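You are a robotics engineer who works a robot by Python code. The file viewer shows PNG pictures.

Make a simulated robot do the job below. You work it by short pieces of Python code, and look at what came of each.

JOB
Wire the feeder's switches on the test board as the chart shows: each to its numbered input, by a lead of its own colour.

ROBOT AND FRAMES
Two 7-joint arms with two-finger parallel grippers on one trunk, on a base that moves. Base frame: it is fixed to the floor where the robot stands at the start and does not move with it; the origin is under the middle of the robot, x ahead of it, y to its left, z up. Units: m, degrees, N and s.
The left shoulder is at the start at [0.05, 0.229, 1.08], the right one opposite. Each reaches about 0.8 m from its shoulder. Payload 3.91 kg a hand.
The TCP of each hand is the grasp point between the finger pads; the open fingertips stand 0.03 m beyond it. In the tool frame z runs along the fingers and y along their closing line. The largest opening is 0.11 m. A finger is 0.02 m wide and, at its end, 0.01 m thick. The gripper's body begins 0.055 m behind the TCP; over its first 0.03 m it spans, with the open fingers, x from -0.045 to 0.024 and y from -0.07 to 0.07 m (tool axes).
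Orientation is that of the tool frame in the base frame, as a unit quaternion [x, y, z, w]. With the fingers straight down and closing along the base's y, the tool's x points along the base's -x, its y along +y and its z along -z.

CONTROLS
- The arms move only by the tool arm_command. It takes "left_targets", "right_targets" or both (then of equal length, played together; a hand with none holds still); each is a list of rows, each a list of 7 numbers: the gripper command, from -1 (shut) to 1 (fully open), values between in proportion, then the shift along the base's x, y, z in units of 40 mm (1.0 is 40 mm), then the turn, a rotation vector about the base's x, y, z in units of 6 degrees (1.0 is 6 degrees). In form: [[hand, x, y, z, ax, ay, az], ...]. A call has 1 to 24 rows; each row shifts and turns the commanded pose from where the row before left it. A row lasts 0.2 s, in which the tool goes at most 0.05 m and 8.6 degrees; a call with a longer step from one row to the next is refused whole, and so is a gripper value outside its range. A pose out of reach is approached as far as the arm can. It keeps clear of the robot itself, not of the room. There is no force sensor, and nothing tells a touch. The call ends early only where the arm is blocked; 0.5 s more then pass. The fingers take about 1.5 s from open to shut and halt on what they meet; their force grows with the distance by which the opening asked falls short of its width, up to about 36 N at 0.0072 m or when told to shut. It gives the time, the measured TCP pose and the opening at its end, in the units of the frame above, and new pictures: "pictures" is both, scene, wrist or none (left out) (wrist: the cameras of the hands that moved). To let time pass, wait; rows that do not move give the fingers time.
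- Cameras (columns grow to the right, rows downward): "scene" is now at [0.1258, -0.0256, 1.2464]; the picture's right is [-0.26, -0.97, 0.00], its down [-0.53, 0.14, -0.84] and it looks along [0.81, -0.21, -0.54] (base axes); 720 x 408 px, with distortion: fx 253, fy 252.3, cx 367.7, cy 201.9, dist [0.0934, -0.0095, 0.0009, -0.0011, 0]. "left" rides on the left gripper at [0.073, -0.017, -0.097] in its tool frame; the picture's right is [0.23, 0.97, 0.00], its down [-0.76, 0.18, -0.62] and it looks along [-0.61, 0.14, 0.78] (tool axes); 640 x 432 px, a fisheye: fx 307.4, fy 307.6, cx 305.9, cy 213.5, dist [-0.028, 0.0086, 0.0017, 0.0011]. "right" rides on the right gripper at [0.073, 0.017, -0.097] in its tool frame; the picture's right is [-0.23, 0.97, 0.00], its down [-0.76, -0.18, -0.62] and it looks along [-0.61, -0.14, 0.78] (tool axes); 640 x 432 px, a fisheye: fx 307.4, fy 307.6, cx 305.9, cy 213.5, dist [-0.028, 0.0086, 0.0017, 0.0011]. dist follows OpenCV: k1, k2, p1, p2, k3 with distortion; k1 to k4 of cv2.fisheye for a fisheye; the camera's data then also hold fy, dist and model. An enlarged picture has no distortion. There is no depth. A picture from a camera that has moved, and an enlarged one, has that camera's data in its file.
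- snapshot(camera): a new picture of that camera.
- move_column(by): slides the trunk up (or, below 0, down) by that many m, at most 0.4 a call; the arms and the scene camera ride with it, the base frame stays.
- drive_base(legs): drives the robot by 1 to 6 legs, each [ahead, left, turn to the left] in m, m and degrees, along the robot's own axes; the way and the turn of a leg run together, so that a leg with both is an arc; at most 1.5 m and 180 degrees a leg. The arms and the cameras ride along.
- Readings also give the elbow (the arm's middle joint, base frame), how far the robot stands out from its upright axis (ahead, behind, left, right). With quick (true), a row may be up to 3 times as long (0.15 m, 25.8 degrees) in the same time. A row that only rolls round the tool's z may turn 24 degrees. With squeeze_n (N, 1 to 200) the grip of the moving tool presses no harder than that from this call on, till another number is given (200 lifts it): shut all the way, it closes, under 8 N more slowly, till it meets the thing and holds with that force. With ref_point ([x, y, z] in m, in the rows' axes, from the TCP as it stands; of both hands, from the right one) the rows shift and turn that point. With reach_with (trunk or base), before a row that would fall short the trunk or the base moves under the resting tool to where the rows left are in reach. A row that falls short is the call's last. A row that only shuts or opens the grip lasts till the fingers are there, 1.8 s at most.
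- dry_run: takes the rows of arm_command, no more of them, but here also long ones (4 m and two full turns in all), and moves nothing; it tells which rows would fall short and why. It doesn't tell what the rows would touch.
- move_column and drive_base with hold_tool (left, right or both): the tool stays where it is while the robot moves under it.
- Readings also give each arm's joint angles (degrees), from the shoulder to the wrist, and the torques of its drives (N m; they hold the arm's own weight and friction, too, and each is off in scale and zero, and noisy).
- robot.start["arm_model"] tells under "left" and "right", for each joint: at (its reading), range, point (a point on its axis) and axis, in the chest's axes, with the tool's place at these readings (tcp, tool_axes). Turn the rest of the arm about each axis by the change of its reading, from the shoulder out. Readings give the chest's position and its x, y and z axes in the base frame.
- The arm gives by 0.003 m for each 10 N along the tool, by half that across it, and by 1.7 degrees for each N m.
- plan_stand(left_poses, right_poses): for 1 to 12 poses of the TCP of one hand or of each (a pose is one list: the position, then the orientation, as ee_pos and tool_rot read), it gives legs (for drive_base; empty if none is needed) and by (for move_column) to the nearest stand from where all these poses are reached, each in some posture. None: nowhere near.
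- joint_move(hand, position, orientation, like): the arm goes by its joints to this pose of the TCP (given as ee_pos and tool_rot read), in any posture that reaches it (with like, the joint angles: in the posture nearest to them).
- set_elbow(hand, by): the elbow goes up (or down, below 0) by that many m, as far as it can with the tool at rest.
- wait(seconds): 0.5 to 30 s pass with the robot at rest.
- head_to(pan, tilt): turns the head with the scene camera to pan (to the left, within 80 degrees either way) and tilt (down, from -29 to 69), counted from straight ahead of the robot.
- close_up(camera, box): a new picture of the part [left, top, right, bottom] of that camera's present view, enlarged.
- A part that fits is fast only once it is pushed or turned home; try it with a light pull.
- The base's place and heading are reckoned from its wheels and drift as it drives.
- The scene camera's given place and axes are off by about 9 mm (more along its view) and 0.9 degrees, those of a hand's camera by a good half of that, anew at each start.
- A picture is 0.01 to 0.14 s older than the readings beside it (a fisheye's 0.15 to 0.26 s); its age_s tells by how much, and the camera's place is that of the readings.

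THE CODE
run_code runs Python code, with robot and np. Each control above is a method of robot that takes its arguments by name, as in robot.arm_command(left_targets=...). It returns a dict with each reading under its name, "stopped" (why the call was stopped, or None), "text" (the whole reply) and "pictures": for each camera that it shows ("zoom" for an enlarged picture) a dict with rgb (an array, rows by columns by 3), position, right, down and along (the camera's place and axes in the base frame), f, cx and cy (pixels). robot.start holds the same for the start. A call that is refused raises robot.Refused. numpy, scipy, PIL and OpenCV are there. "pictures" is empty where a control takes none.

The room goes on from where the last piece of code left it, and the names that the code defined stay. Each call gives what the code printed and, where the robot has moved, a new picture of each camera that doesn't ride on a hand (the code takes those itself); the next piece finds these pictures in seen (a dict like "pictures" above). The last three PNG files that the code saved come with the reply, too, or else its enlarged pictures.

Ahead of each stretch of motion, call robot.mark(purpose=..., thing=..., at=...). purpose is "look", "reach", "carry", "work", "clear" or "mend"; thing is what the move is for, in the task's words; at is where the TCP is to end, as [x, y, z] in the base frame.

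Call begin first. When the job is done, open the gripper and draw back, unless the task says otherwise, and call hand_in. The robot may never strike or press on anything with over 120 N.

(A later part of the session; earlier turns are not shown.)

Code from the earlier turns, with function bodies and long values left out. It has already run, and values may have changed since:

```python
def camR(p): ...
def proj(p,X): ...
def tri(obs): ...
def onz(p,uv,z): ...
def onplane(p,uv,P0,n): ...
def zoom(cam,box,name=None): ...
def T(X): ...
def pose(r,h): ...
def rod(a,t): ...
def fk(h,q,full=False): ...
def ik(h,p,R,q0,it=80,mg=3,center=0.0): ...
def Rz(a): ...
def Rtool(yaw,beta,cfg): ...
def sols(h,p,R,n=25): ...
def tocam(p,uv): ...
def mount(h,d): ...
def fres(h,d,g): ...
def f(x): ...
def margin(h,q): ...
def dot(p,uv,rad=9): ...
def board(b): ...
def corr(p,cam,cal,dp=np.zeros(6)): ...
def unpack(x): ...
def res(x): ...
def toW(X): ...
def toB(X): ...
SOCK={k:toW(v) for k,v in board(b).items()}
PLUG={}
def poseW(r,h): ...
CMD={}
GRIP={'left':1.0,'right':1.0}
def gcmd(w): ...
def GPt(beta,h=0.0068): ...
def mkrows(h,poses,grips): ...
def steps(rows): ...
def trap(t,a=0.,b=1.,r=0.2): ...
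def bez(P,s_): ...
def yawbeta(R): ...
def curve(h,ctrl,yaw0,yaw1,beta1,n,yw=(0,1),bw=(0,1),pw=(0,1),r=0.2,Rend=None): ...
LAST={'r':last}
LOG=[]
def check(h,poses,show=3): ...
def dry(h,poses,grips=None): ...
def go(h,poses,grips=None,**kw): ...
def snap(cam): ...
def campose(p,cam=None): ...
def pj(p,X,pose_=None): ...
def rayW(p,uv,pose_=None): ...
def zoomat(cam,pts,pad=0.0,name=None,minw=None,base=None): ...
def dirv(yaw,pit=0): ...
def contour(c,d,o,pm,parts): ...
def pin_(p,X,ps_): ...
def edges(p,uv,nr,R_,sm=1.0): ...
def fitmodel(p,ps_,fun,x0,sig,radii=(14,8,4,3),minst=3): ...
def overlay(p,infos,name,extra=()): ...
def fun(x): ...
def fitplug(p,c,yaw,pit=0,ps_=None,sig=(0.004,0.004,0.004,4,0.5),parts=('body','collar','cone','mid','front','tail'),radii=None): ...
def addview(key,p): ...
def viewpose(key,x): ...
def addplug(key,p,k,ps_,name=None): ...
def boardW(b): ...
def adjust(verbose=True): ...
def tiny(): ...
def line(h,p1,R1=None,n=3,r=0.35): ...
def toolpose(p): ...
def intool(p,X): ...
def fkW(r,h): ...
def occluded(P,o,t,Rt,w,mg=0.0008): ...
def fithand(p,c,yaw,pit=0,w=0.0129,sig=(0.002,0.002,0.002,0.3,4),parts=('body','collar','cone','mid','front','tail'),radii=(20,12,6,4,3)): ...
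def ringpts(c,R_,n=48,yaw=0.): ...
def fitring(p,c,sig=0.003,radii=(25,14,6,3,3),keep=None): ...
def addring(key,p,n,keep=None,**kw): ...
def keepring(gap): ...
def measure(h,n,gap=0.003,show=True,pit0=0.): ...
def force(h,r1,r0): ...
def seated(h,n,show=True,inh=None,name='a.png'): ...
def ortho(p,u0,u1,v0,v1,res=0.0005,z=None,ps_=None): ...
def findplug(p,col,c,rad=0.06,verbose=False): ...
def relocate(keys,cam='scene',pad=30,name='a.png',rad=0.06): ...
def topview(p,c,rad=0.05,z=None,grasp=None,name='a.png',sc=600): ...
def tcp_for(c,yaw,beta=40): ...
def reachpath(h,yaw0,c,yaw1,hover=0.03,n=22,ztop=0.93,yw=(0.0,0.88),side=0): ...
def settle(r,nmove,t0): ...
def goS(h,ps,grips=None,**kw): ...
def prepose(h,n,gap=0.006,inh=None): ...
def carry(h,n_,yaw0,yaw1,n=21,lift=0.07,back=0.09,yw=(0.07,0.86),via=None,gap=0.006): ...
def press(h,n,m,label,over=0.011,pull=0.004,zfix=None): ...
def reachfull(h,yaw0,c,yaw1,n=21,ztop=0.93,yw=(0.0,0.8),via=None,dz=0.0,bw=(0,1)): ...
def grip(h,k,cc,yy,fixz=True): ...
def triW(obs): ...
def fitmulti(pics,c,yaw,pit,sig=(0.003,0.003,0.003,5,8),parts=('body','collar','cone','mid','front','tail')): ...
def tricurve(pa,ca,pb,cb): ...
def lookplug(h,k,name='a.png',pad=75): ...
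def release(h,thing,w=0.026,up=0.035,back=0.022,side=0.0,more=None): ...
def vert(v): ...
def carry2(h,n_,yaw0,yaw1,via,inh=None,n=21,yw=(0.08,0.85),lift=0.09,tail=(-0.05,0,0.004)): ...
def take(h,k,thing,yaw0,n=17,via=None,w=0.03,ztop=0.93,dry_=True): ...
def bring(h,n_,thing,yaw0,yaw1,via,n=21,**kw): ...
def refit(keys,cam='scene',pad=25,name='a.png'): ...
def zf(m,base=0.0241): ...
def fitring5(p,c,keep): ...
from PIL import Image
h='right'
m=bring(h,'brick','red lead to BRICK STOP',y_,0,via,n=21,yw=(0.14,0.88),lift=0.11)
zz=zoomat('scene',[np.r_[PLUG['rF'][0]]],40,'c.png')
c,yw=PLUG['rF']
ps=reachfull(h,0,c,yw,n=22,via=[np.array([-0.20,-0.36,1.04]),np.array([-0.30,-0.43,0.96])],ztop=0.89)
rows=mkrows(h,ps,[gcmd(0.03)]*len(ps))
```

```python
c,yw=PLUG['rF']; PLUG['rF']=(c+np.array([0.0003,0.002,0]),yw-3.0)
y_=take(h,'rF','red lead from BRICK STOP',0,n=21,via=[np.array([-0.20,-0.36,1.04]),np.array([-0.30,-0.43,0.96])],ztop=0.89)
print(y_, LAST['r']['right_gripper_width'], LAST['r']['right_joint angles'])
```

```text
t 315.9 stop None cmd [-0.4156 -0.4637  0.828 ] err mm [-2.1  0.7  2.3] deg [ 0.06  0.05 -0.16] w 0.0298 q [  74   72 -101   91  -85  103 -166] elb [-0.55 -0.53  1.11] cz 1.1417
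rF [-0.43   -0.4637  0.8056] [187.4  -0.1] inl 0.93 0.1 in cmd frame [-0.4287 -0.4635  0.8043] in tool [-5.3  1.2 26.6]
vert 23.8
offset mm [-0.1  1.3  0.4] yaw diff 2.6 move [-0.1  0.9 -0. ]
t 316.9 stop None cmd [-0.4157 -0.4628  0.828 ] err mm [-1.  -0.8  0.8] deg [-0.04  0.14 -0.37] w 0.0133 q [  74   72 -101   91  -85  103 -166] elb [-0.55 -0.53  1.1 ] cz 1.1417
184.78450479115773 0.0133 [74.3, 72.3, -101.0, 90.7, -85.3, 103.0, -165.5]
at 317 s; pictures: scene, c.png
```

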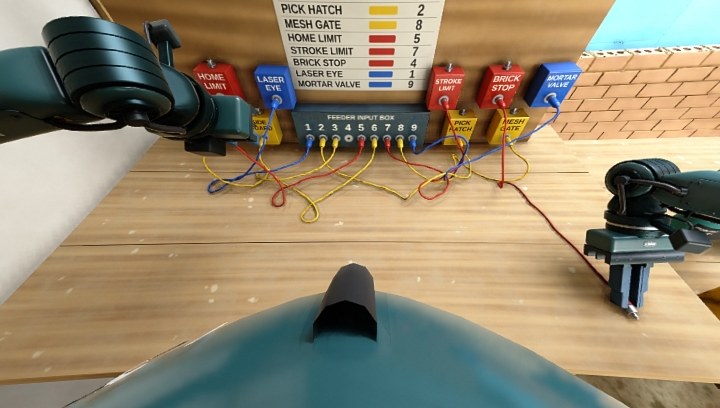

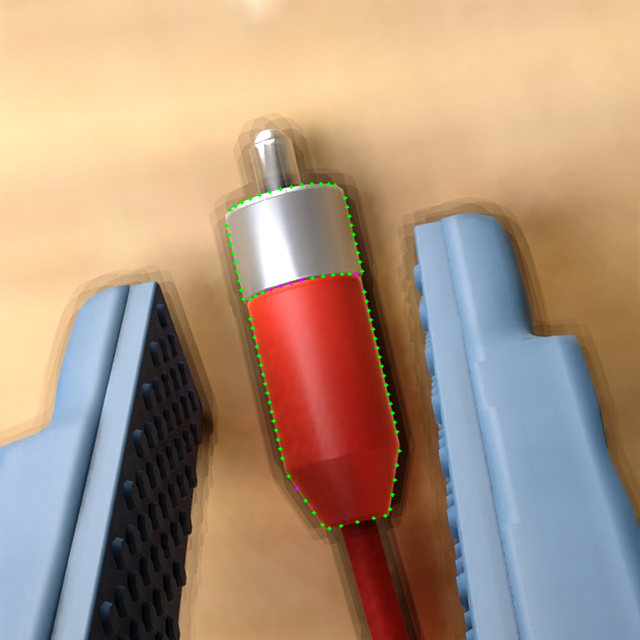

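```python
z1=zoomat('scene',[np.array([-0.08,0.036,0.84])],55,'a.png')
try:
    z2=zoomat('left',[np.array([-0.08,0.036,0.84])],90,'b.png')
except Exception as e: print(e)
via=[[-0.38,-0.32,0.97],[-0.24,0.03,0.97]]
ps=carry2(h,'4',y_,0,via,None,n=24,yw=(0.08,0.75),lift=0.10,tail=(-0.045,0,0.02))
check(h,ps,2)
rows=mkrows(h,ps,[-1]*len(ps)); print(steps(rows)); print(robot.dry_run(right_targets=rows)['text'])
```

```text
1 [-0.415 -0.461  0.845] [  76.   73. -100.   92.  -85.  105. -165.] elb [-0.56 -0.53  1.11] 
3 [-0.408 -0.436  0.886] [  79.   75.  -97.   93.  -75.  108. -151.] elb [-0.56 -0.53  1.12] 
5 [-0.387 -0.376  0.918] [  80.   76.  -92.   97.  -60.  101. -123.] elb [-0.57 -0.53  1.12] 
7 [-0.36  -0.311  0.934] [ 78.  77. -88. 104. -55.  84. -96.] elb [-0.58 -0.54  1.12] 
9 [-0.33  -0.247  0.942] [ 76.  77. -84. 114. -61.  63. -65.] elb [-0.57 -0.54  1.12] 
11 [-0.296 -0.184  0.944] [ 76.  70. -85. 123. -88.  47. -17.] elb [-0.54 -0.52  1.11] 
13 [-0.258 -0.123  0.941] [  74.   54.  -84.  125. -125.   57.   38.] elb [-0.47 -0.48  1.09] 
15 [-0.216 -0.066  0.933] [  77.   33.  -88.  114. -140.   76.   73.] elb [-0.4  -0.39  1.08] 
17 [-0.167 -0.015  0.92 ] [  84.   16.  -97.   95. -137.   77.   88.] elb [-0.36 -0.3   1.11] 
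19 [-0.111  0.023  0.899] [  86.    4. -103.   73. -131.   67.   83.] elb [-0.35 -0.24  1.11] 
21 [-0.067  0.036  0.879] [  84.   -3. -104.   55. -127.   59.   75.] elb [-0.36 -0.2   1.1 ] 
23 [-0.052  0.037  0.872] [  82.   -6. -105.   47. -125.   56.   72.] elb [-0.36 -0.19  1.1 ] 
(np.float64(0.0359), np.float64(13.07))
every row is in reach
at 317 s; pictures: scene, a.png, b.png
```

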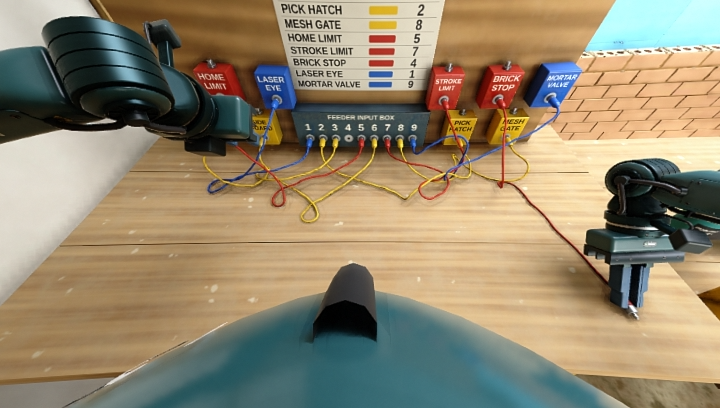

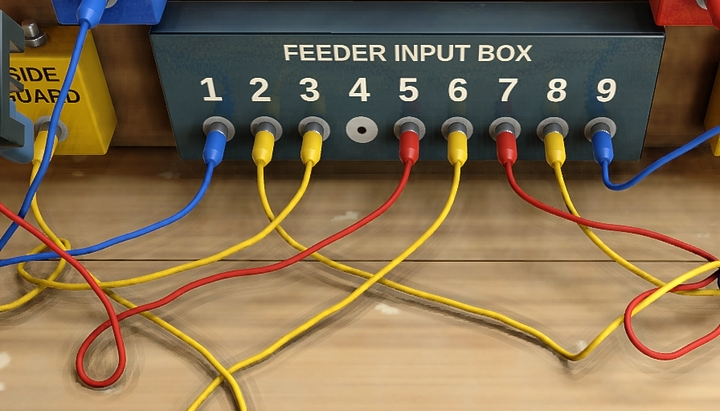

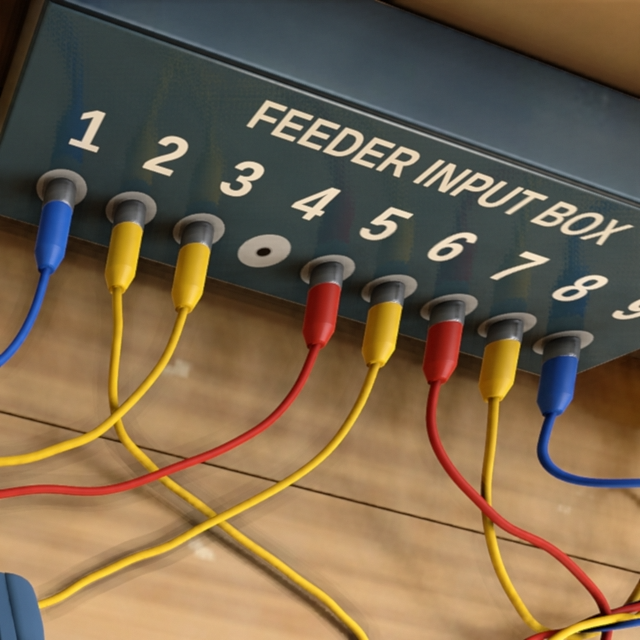

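```python
m=bring(h,'4','red lead to input 4',y_,0,via,n=24,yw=(0.08,0.75),lift=0.10,tail=(-0.045,0,0.02))
```

```text
(np.float64(0.0359), np.float64(13.07))
t 322.4 stop None cmd [-0.0519  0.0368  0.8722] err mm [-1.  -1.4 -0.3] deg [ 0.01  0.39 -0.17] w 0.0133 q [  76   -5  -91   48 -136   61   67] elb [-0.36 -0.19  1.07] cz 1.1414
plug in tool [-6.7 -0.4 28.3] yaw,pit [0.2 0.4] inl 0.89 | ring [-0.003   0.0369  0.8471] 0.98 0.16 in tool [23.25 -1.88 51.27] | hole-tip mm [6.7  1.14 1.27]
vert 26.0
at 323 s; pictures: scene, a.png, b.png
```

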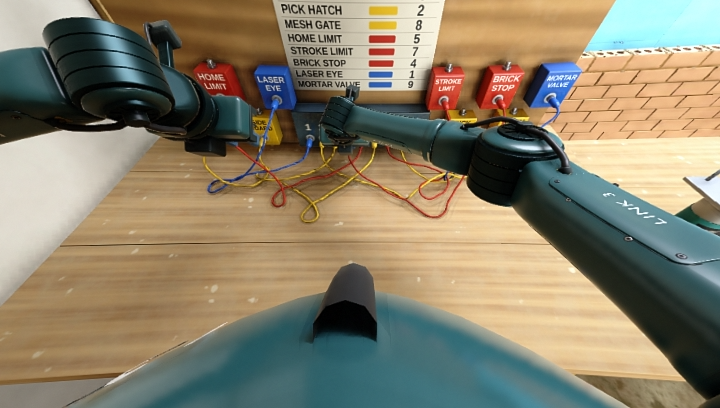

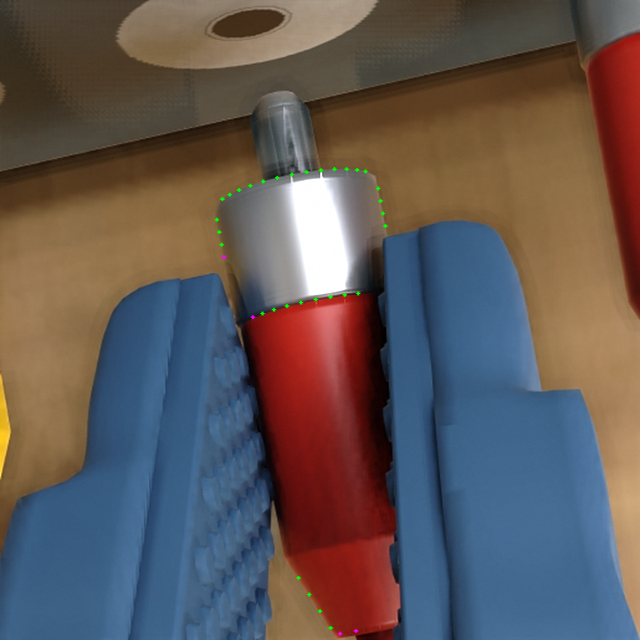

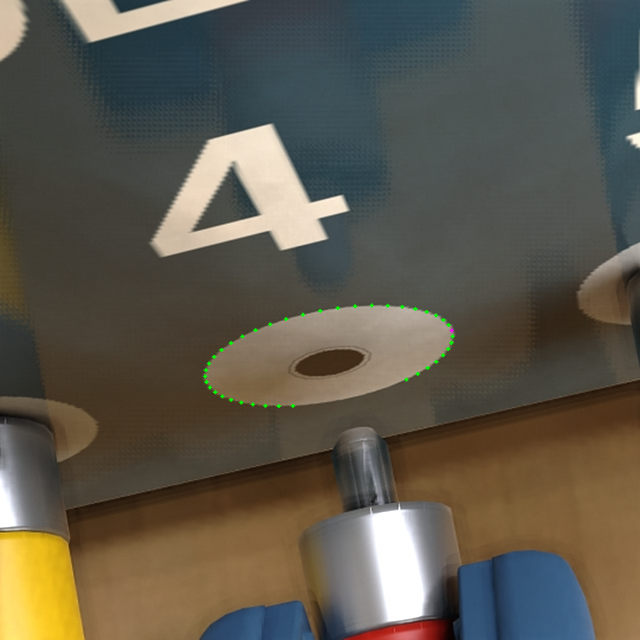

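```python
for i in range(3):
    m2=measure(h,'4',0.006,show=False); print(round(vert(m2['inh'])*1000,1), round(vert(m2['rt'])*1000,1))
z2=zoomat('left',[SOCK['4']+[-0.015,0,0]],28,'b.png')
```

```text
plug in tool [-6.7 -0.4 28.4] yaw,pit [0.1 0.4] inl 0.89 | ring [-0.003   0.0369  0.8472] 0.98 0.17 in tool [23.26 -1.87 51.25] | hole-tip mm [6.66 1.14 1.38]
26.1 24.3
plug in tool [-6.7 -0.4 28.3] yaw,pit [0.2 0.5] inl 0.89 | ring [-0.003   0.0369  0.8471] 0.98 0.15 in tool [23.25 -1.88 51.29] | hole-tip mm [6.71 1.15 1.19]
26.0 24.3
plug in tool [-6.7 -0.4 28.3] yaw,pit [0.2 0.5] inl 0.89 | ring [-0.003   0.0369  0.8472] 0.98 0.18 in tool [23.26 -1.87 51.25] | hole-tip mm [6.69 1.14 1.24]
26.0 24.3
at 323 s; pictures: b.png
```

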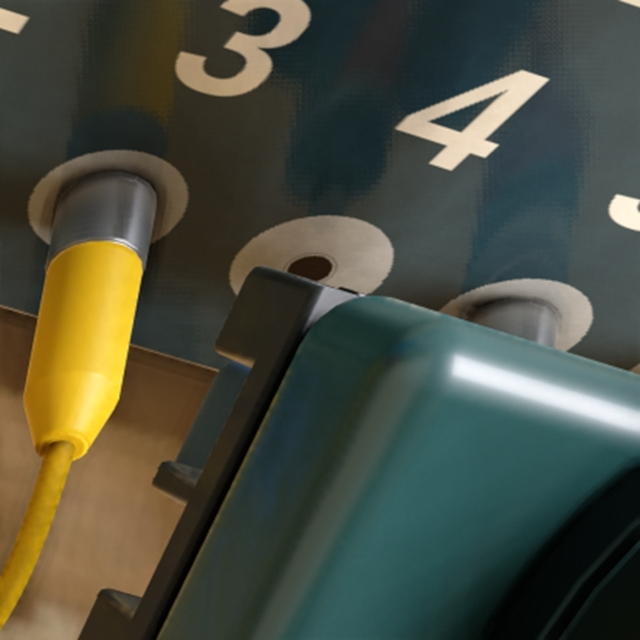

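```python
a,b_,pn_=press(h,'4',m,'red plug in input 4',over=0.011,pull=0.002,zfix=0.0002)
```

```text
correction mm [6.7  1.14 0.2 ]
t 324.7 stop None cmd [-0.0245  0.0379  0.8737] err mm [-11.8  -0.6  -1. ] deg [-0.24  1.41 -0.45] w 0.0132 q [  76  -11  -90   35 -133   57   59] elb [-0.37 -0.16  1.07] cz 1.1414
force [18.3  2.7  4.3]
plug in tool [-6.6 -0.4 28.1] yaw,pit [-0.4 -0.5] inl 0.91 | ring [-0.0023  0.0373  0.8455] 1.0 0.13 in tool [10.3  -0.25 40.7 ] | ring-face mm [-0.28 -0.18  0.87]
t 326.0 stop None cmd [-0.038   0.0379  0.8724] err mm [ 0.5 -1.6 -0.3] deg [ 0.23 -0.16  0.24] w 0.0132 q [  76   -8  -91   40 -135   57   63] elb [-0.37 -0.18  1.07] cz 1.1419
force [-4.3 -1.7  0.7]
plug in tool [-6.5 -0.3 27.8] yaw,pit [0.3 0.2] inl 0.91 | ring [-0.0029  0.0369  0.8479] 1.0 0.17 in tool [10.34 -0.34 40.9 ] | ring-face mm [-0.01 -0.12  0.89]
HOLDS
at 326 s; pictures: scene, a.png, b.png
```

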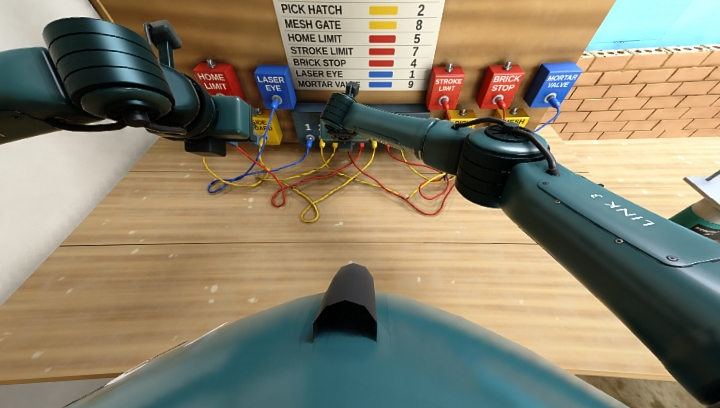

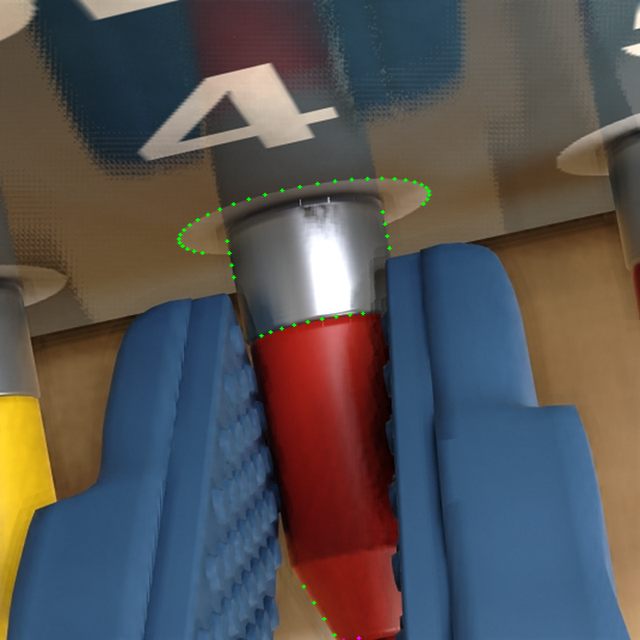

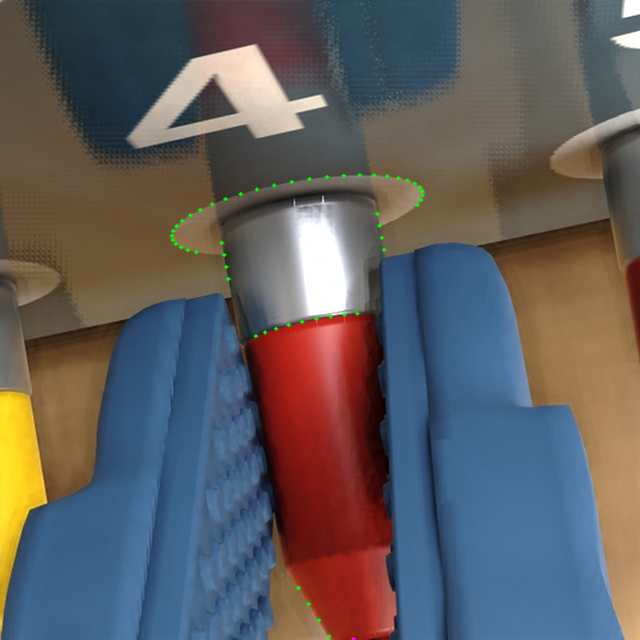

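```python
p0,R_=CMD[h]; p1=p0+[0.003,0,0]
n=17
P=bez([p1,p1+[-0.04,0,0.085],np.array([-0.17,0.02,1.04]),np.array([-0.21,-0.38,1.05])],trap(np.arange(1,n+1)/n,r=0.25))
ps=[(p1,R_)]*3+[(p,R_) for p in P]
gs=[-1]+[gcmd(0.026)]*9+list(np.linspace(gcmd(0.026),1,len(ps)-10))
check(h,ps,1)
rows=mkrows(h,ps,gs); print(steps(rows)); print(robot.dry_run(right_targets=rows)['text'])
```

```text
0 [-0.035  0.038  0.872] [  78.   -9.  -96.   38. -130.   55.   63.] elb [-0.37 -0.17  1.08] 
1 [-0.035  0.038  0.872] [  80.  -10.  -99.   38. -127.   54.   64.] elb [-0.37 -0.17  1.08] 
2 [-0.035  0.038  0.872] [  80.  -10. -101.   38. -125.   54.   65.] elb [-0.37 -0.17  1.09] 
3 [-0.037  0.038  0.877] [  81.   -9. -102.   40. -124.   54.   66.] elb [-0.36 -0.17  1.09] 
4 [-0.044  0.038  0.89 ] [  84.   -7. -103.   45. -124.   56.   69.] elb [-0.36 -0.18  1.1 ] 
5 [-0.057  0.035  0.912] [  87.   -4. -103.   54. -124.   60.   72.] elb [-0.36 -0.2   1.12] 
6 [-0.077  0.027  0.939] [  91.    1. -103.   64. -123.   64.   76.] elb [-0.35 -0.23  1.14] 
7 [-0.101  0.007  0.968] [  95.    7. -103.   76. -122.   68.   80.] elb [-0.35 -0.26  1.16] 
8 [-0.123 -0.022  0.99 ] [  98.   14. -102.   87. -121.   71.   82.] elb [-0.36 -0.3   1.18] 
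9 [-0.141 -0.057  1.006] [ 101.   21. -102.   96. -121.   72.   82.] elb [-0.37 -0.33  1.19] 
10 [-0.156 -0.095  1.019] [ 103.   29. -101.  103. -120.   73.   81.] elb [-0.39 -0.37  1.2 ] 
11 [-0.168 -0.134  1.028] [ 104.   37. -101.  109. -120.   73.   79.] elb [-0.41 -0.41  1.2 ] 
12 [-0.179 -0.175  1.035] [ 104.   45.  -99.  113. -119.   73.   75.] elb [-0.43 -0.44  1.19] 
13 [-0.187 -0.217  1.04 ] [ 103.   53.  -98.  116. -118.   72.   69.] elb [-0.46 -0.47  1.19] 
14 [-0.194 -0.259  1.044] [ 102.   61.  -96.  118. -117.   71.   63.] elb [-0.5  -0.5   1.18] 
15 [-0.201 -0.3    1.047] [ 101.   68.  -93.  118. -115.   70.   55.] elb [-0.53 -0.52  1.17] 
16 [-0.205 -0.335  1.049] [  99.   73.  -91.  117. -113.   68.   49.] elb [-0.55 -0.53  1.16] 
17 [-0.208 -0.36   1.049] [  98.   76.  -88.  116. -111.   67.   44.] elb [-0.57 -0.54  1.15] 
18 [-0.209 -0.375  1.05 ] [  96.   78.  -86.  115. -110.   67.   41.] elb [-0.58 -0.54  1.15] 
19 [-0.21 -0.38  1.05] [  94.   79.  -85.  115. -110.   67.   40.] elb [-0.58 -0.54  1.15] 
(np.float64(0.0426), np.float64(0.0))
every row is in reach
at 326 s; pictures: scene
```

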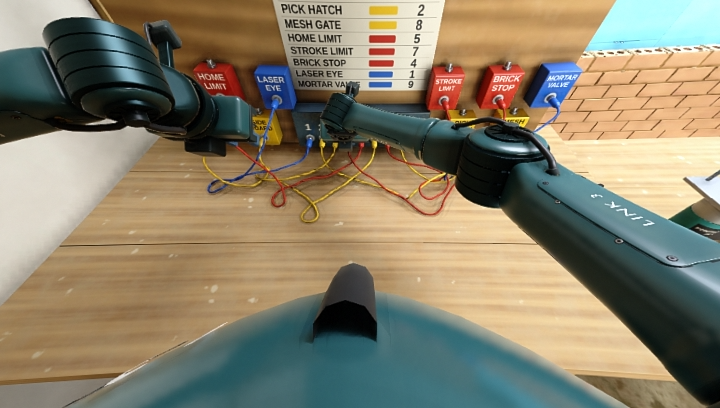

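```python
pl,Rl=CMD['left']; N=len(ps); t=np.arange(1,N+1)/N
PL=bez([pl,np.array([-0.23,0.35,1.05])],trap(t,0.15,1.0,r=0.3))
psl=[(p,Rl) for p in PL]; gl=[gcmd(0.026)]*10+list(np.linspace(gcmd(0.026),1,N-10))
check('left',psl,4)
rowsL=mkrows('left',psl,gl); print(steps(rowsL)); print(robot.dry_run(left_targets=rowsL,right_targets=rows)['text'])
print(LAST['r']['left_elbow'], toW(LAST['r']['left_elbow']), SOCK['home'],SOCK['load'])
print(np.round(rows[:5],2)); print(np.round(rowsL[:6],2))
```

```text
3 [-0.25   0.201  1.03 ] [  90.   60.  -83.  130. -123.   82.   71.] elb [-0.49  0.48  1.14] 
7 [-0.246  0.231  1.034] [  93.   65.  -85.  129. -121.   78.   66.] elb [-0.52  0.49  1.15] 
11 [-0.239  0.281  1.041] [  92.   73.  -83.  126. -117.   73.   56.] elb [-0.55  0.51  1.15] 
15 [-0.233  0.33   1.047] [  89.   79.  -79.  122. -113.   70.   46.] elb [-0.58  0.52  1.14] 
19 [-0.23  0.35  1.05] [  87.   80.  -76.  119. -111.   69.   42.] elb [-0.59  0.52  1.14] 
(np.float64(0.0128), np.float64(0.0))
every row is in reach
[0.7523, 0.4127, 1.1232] [-0.4837  0.4709  1.1232] [-0.0017  0.3362  0.9579] [-0.0015  0.4014  0.8478]
[[-1.    0.07 -0.03  0.    0.    0.    0.  ]
 [-0.53  0.    0.    0.    0.    0.    0.  ]
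 [-0.53  0.    0.    0.    0.    0.    0.  ]
 [-0.53 -0.05  0.02  0.11  0.    0.    0.  ]
 [-0.53 -0.16  0.06  0.33  0.    0.    0.  ]]
[[-0.53  0.    0.    0.    0.    0.    0.  ]
 [-0.53  0.    0.    0.    0.    0.    0.  ]
 [-0.53  0.    0.    0.    0.    0.    0.  ]
 [-0.53  0.02  0.03  0.    0.    0.    0.  ]
 [-0.53  0.05  0.08  0.01  0.    0.    0.  ]
 [-0.53  0.08  0.13  0.02  0.    0.    0.  ]]
at 326 s; pictures: scene
```

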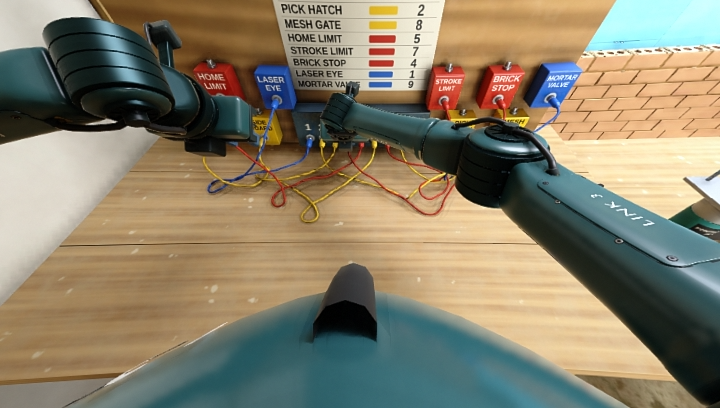

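```python
print('max left elbow v so far',max(toW(l[3]['left_elbow'])[1] for l in LOG[-60:]))
PL=bez([pl,np.array([-0.24,0.335,1.05])],trap(t,0.15,1.0,r=0.3))
psl=[(p,Rl) for p in PL]; rowsL=mkrows('left',psl,gl)
robot.mark(purpose='clear',thing='red plug in input 4',at=list(toB(ps[-1][0])))
r=robot.arm_command(left_targets=rowsL,right_targets=rows)
CMD['right']=[ps[-1][0].copy(),ps[-1][1].copy()]; CMD['left']=[psl[-1][0].copy(),psl[-1][1].copy()]; GRIP['right']=1; GRIP['left']=1; LAST['r']=r
print(r['stopped'],r['clock'],poseW(r,'left')[0],poseW(r,'right')[0],r['left_gripper_width'],r['right_gripper_width'])
z=zoomat('scene',[SOCK['load'],SOCK['home'],SOCK['laser'],SOCK['side']],22,'a.png')
z=zoomat('scene',[SOCK['1'],SOCK['9']],18,'b.png')
z=zoomat('scene',[SOCK['stroke'],SOCK['mortar'],SOCK['pick'],SOCK['mesh']],22,'c.png')
```

```text
max left elbow v so far 0.5107223670536798
None 330.6 [-0.2405  0.3308  1.0504] [-0.2102 -0.3827  1.0509] 0.1099 0.1099
at 331 s; pictures: scene, a.png, b.png, c.png
```

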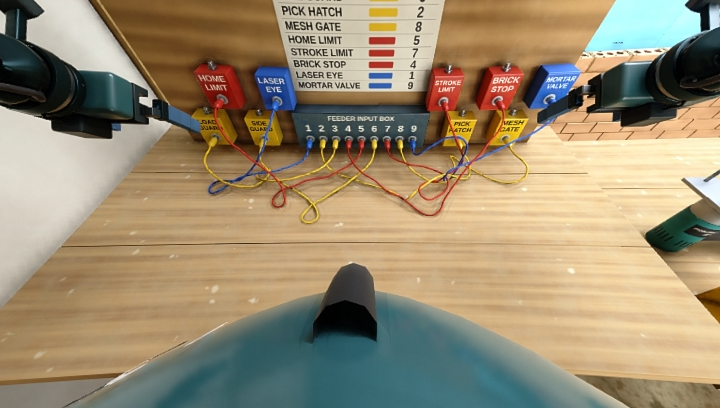

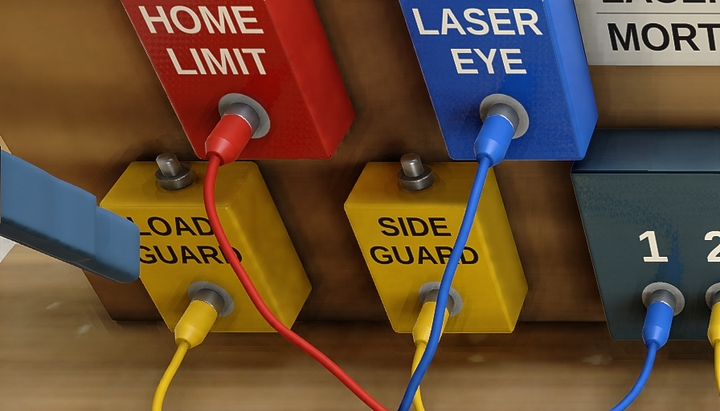

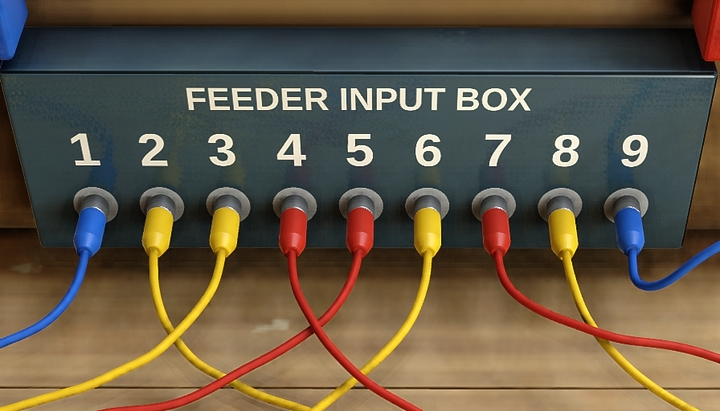

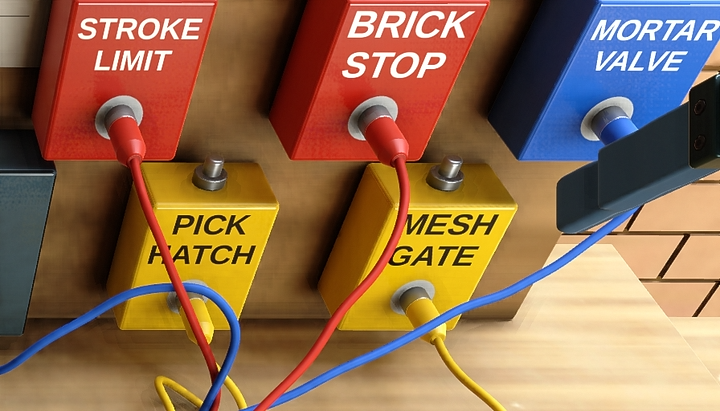

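```python
from PIL import ImageDraw
def tile(cam,names,pad,sz=300):
    ims=[]; b0=snap(cam)
    for n_ in names:
        try:
            z=zoomat(cam,[SOCK[n_]+[-0.012,0,0]],pad,base=b0); im=Image.fromarray(z['rgb']); w_,h_=im.size; s_=min(w_,h_)
            im=im.crop(((w_-s_)//2,(h_-s_)//2,(w_+s_)//2,(h_+s_)//2))
            if cam=='scene': im=im.crop((s_//4,s_//4,3*s_//4,3*s_//4))
            im=im.resize((sz,sz),Image.LANCZOS)
        except Exception as e:
            print(n_,e); im=Image.new('RGB',(sz,sz))
        ImageDraw.Draw(im).text((4,4),cam+' '+n_,fill=(0,255,0)); ims.append(im)
    return ims
def sheet(ims,nc,name):
    sz=ims[0].size[0]; nr=-(-len(ims)//nc); S=Image.new('RGB',(nc*sz,nr*sz))
    for i,im in enumerate(ims): S.paste(im,((i%nc)*sz,(i//nc)*sz))
    S.save(name)
sheet(tile('scene',['1','2','3','4','5','6','7','8','9','load','side','pick','mesh','home','laser','stroke','brick','mortar'],20,240),6,'a.png')
L=snap('left'); Rr=snap('right')
Image.fromarray(np.hstack([L['rgb'],Rr['rgb']])).save('b.png')
z=zoomat('scene',[np.array([-0.27,0.40,0.8]),np.array([-0.27,-0.40,0.8]),SOCK['home'],SOCK['mortar']],8,'c.png')
```

```text
at 331 s; pictures: a.png, b.png, c.png
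```

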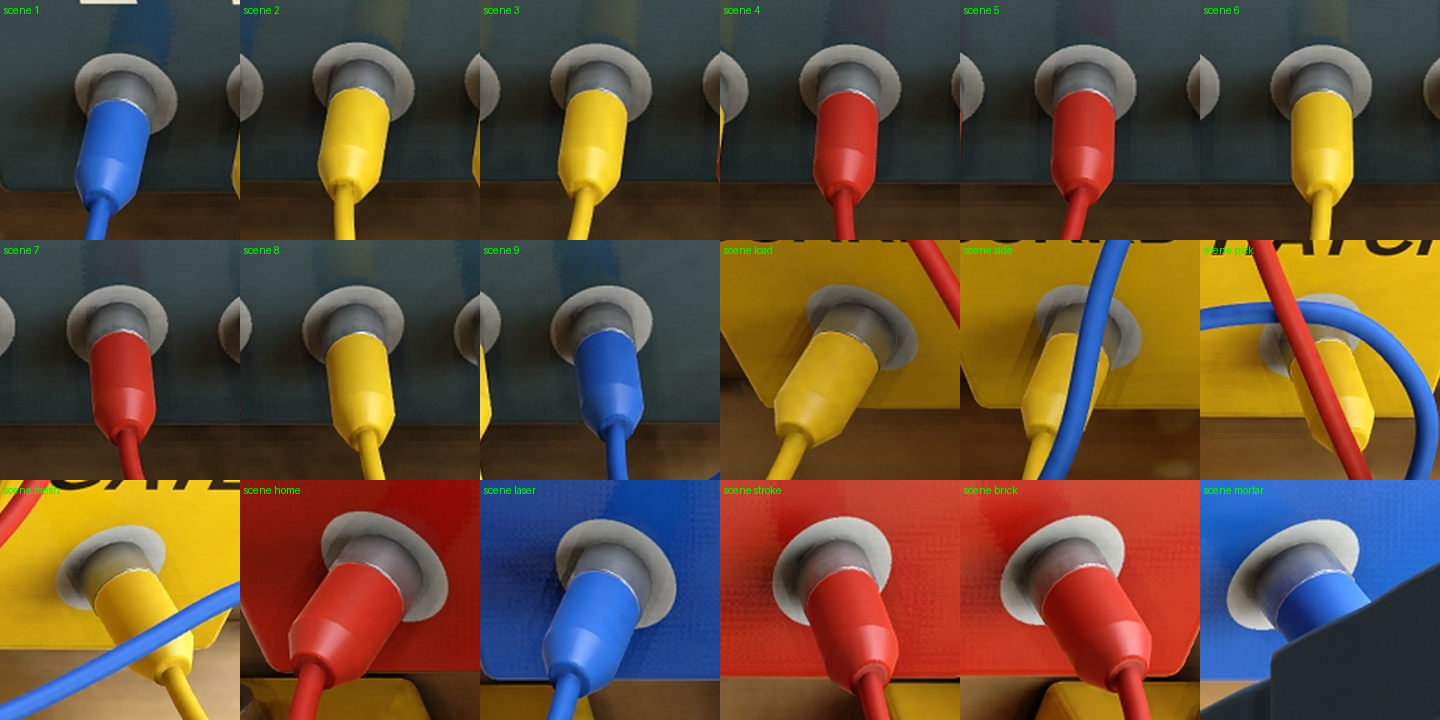

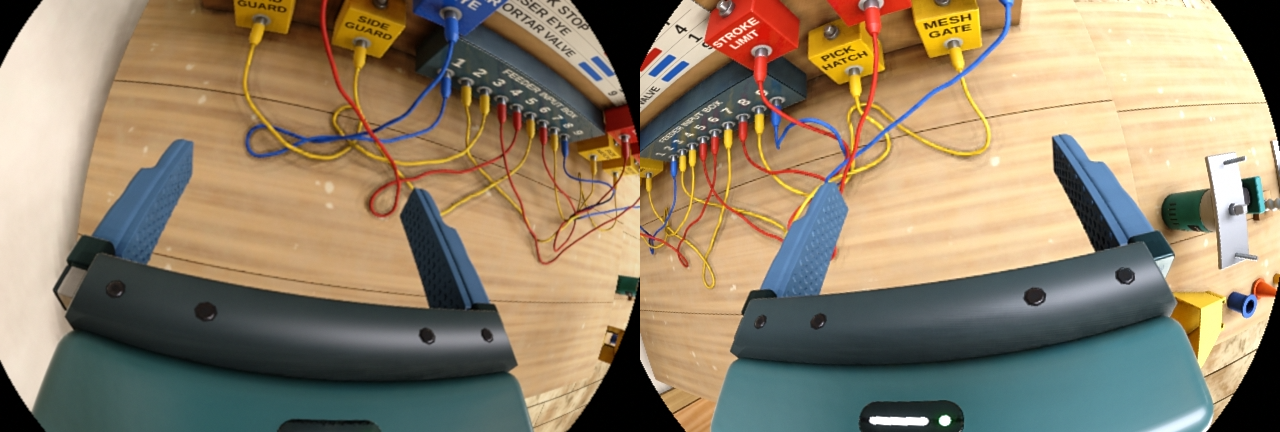

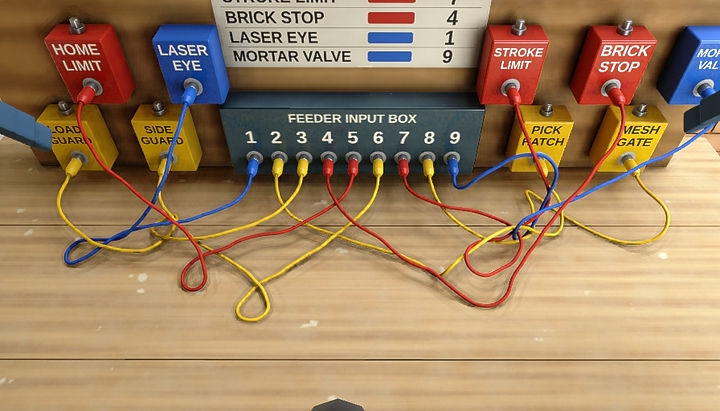

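```python
sheet(tile('left',['load','side','laser','1','2','3','4','5'],20,280)+tile('right',['6','7','8','9','pick','mesh','stroke'],20,280),5,'a.png')
z=zoomat('scene',[np.array([-0.13,-0.22,0.83])],42,'b.png')
z=zoomat('left',[np.array([-0.13,0.24,0.81])],90,'c.png')
```

```text
at 331 s; pictures: a.png, b.png, c.png
```

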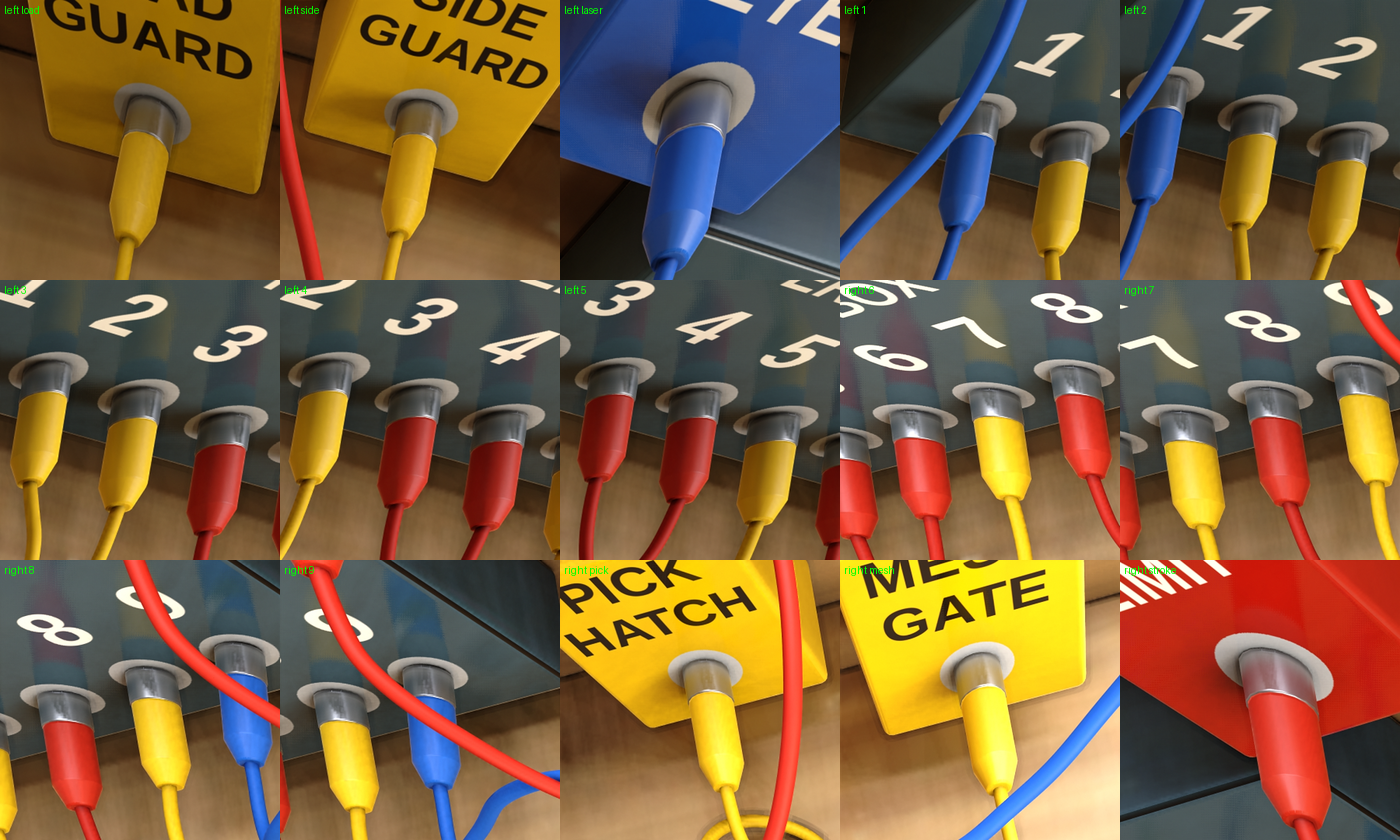

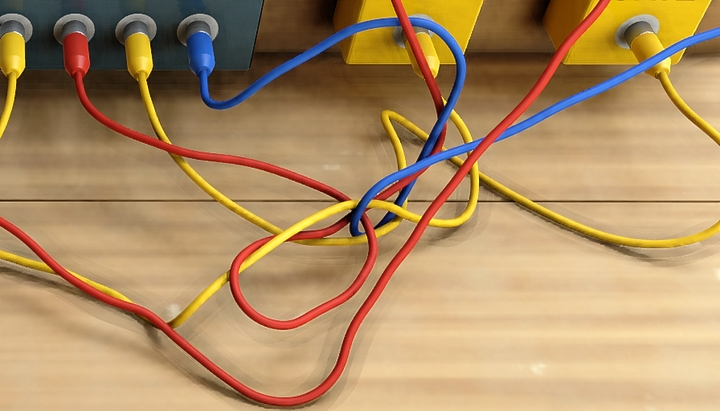

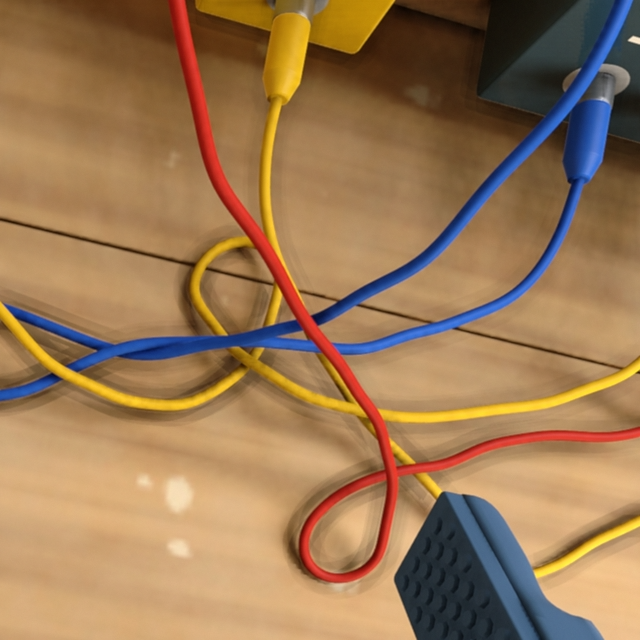

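Request:
hand_in()

```text
Handed in.
```

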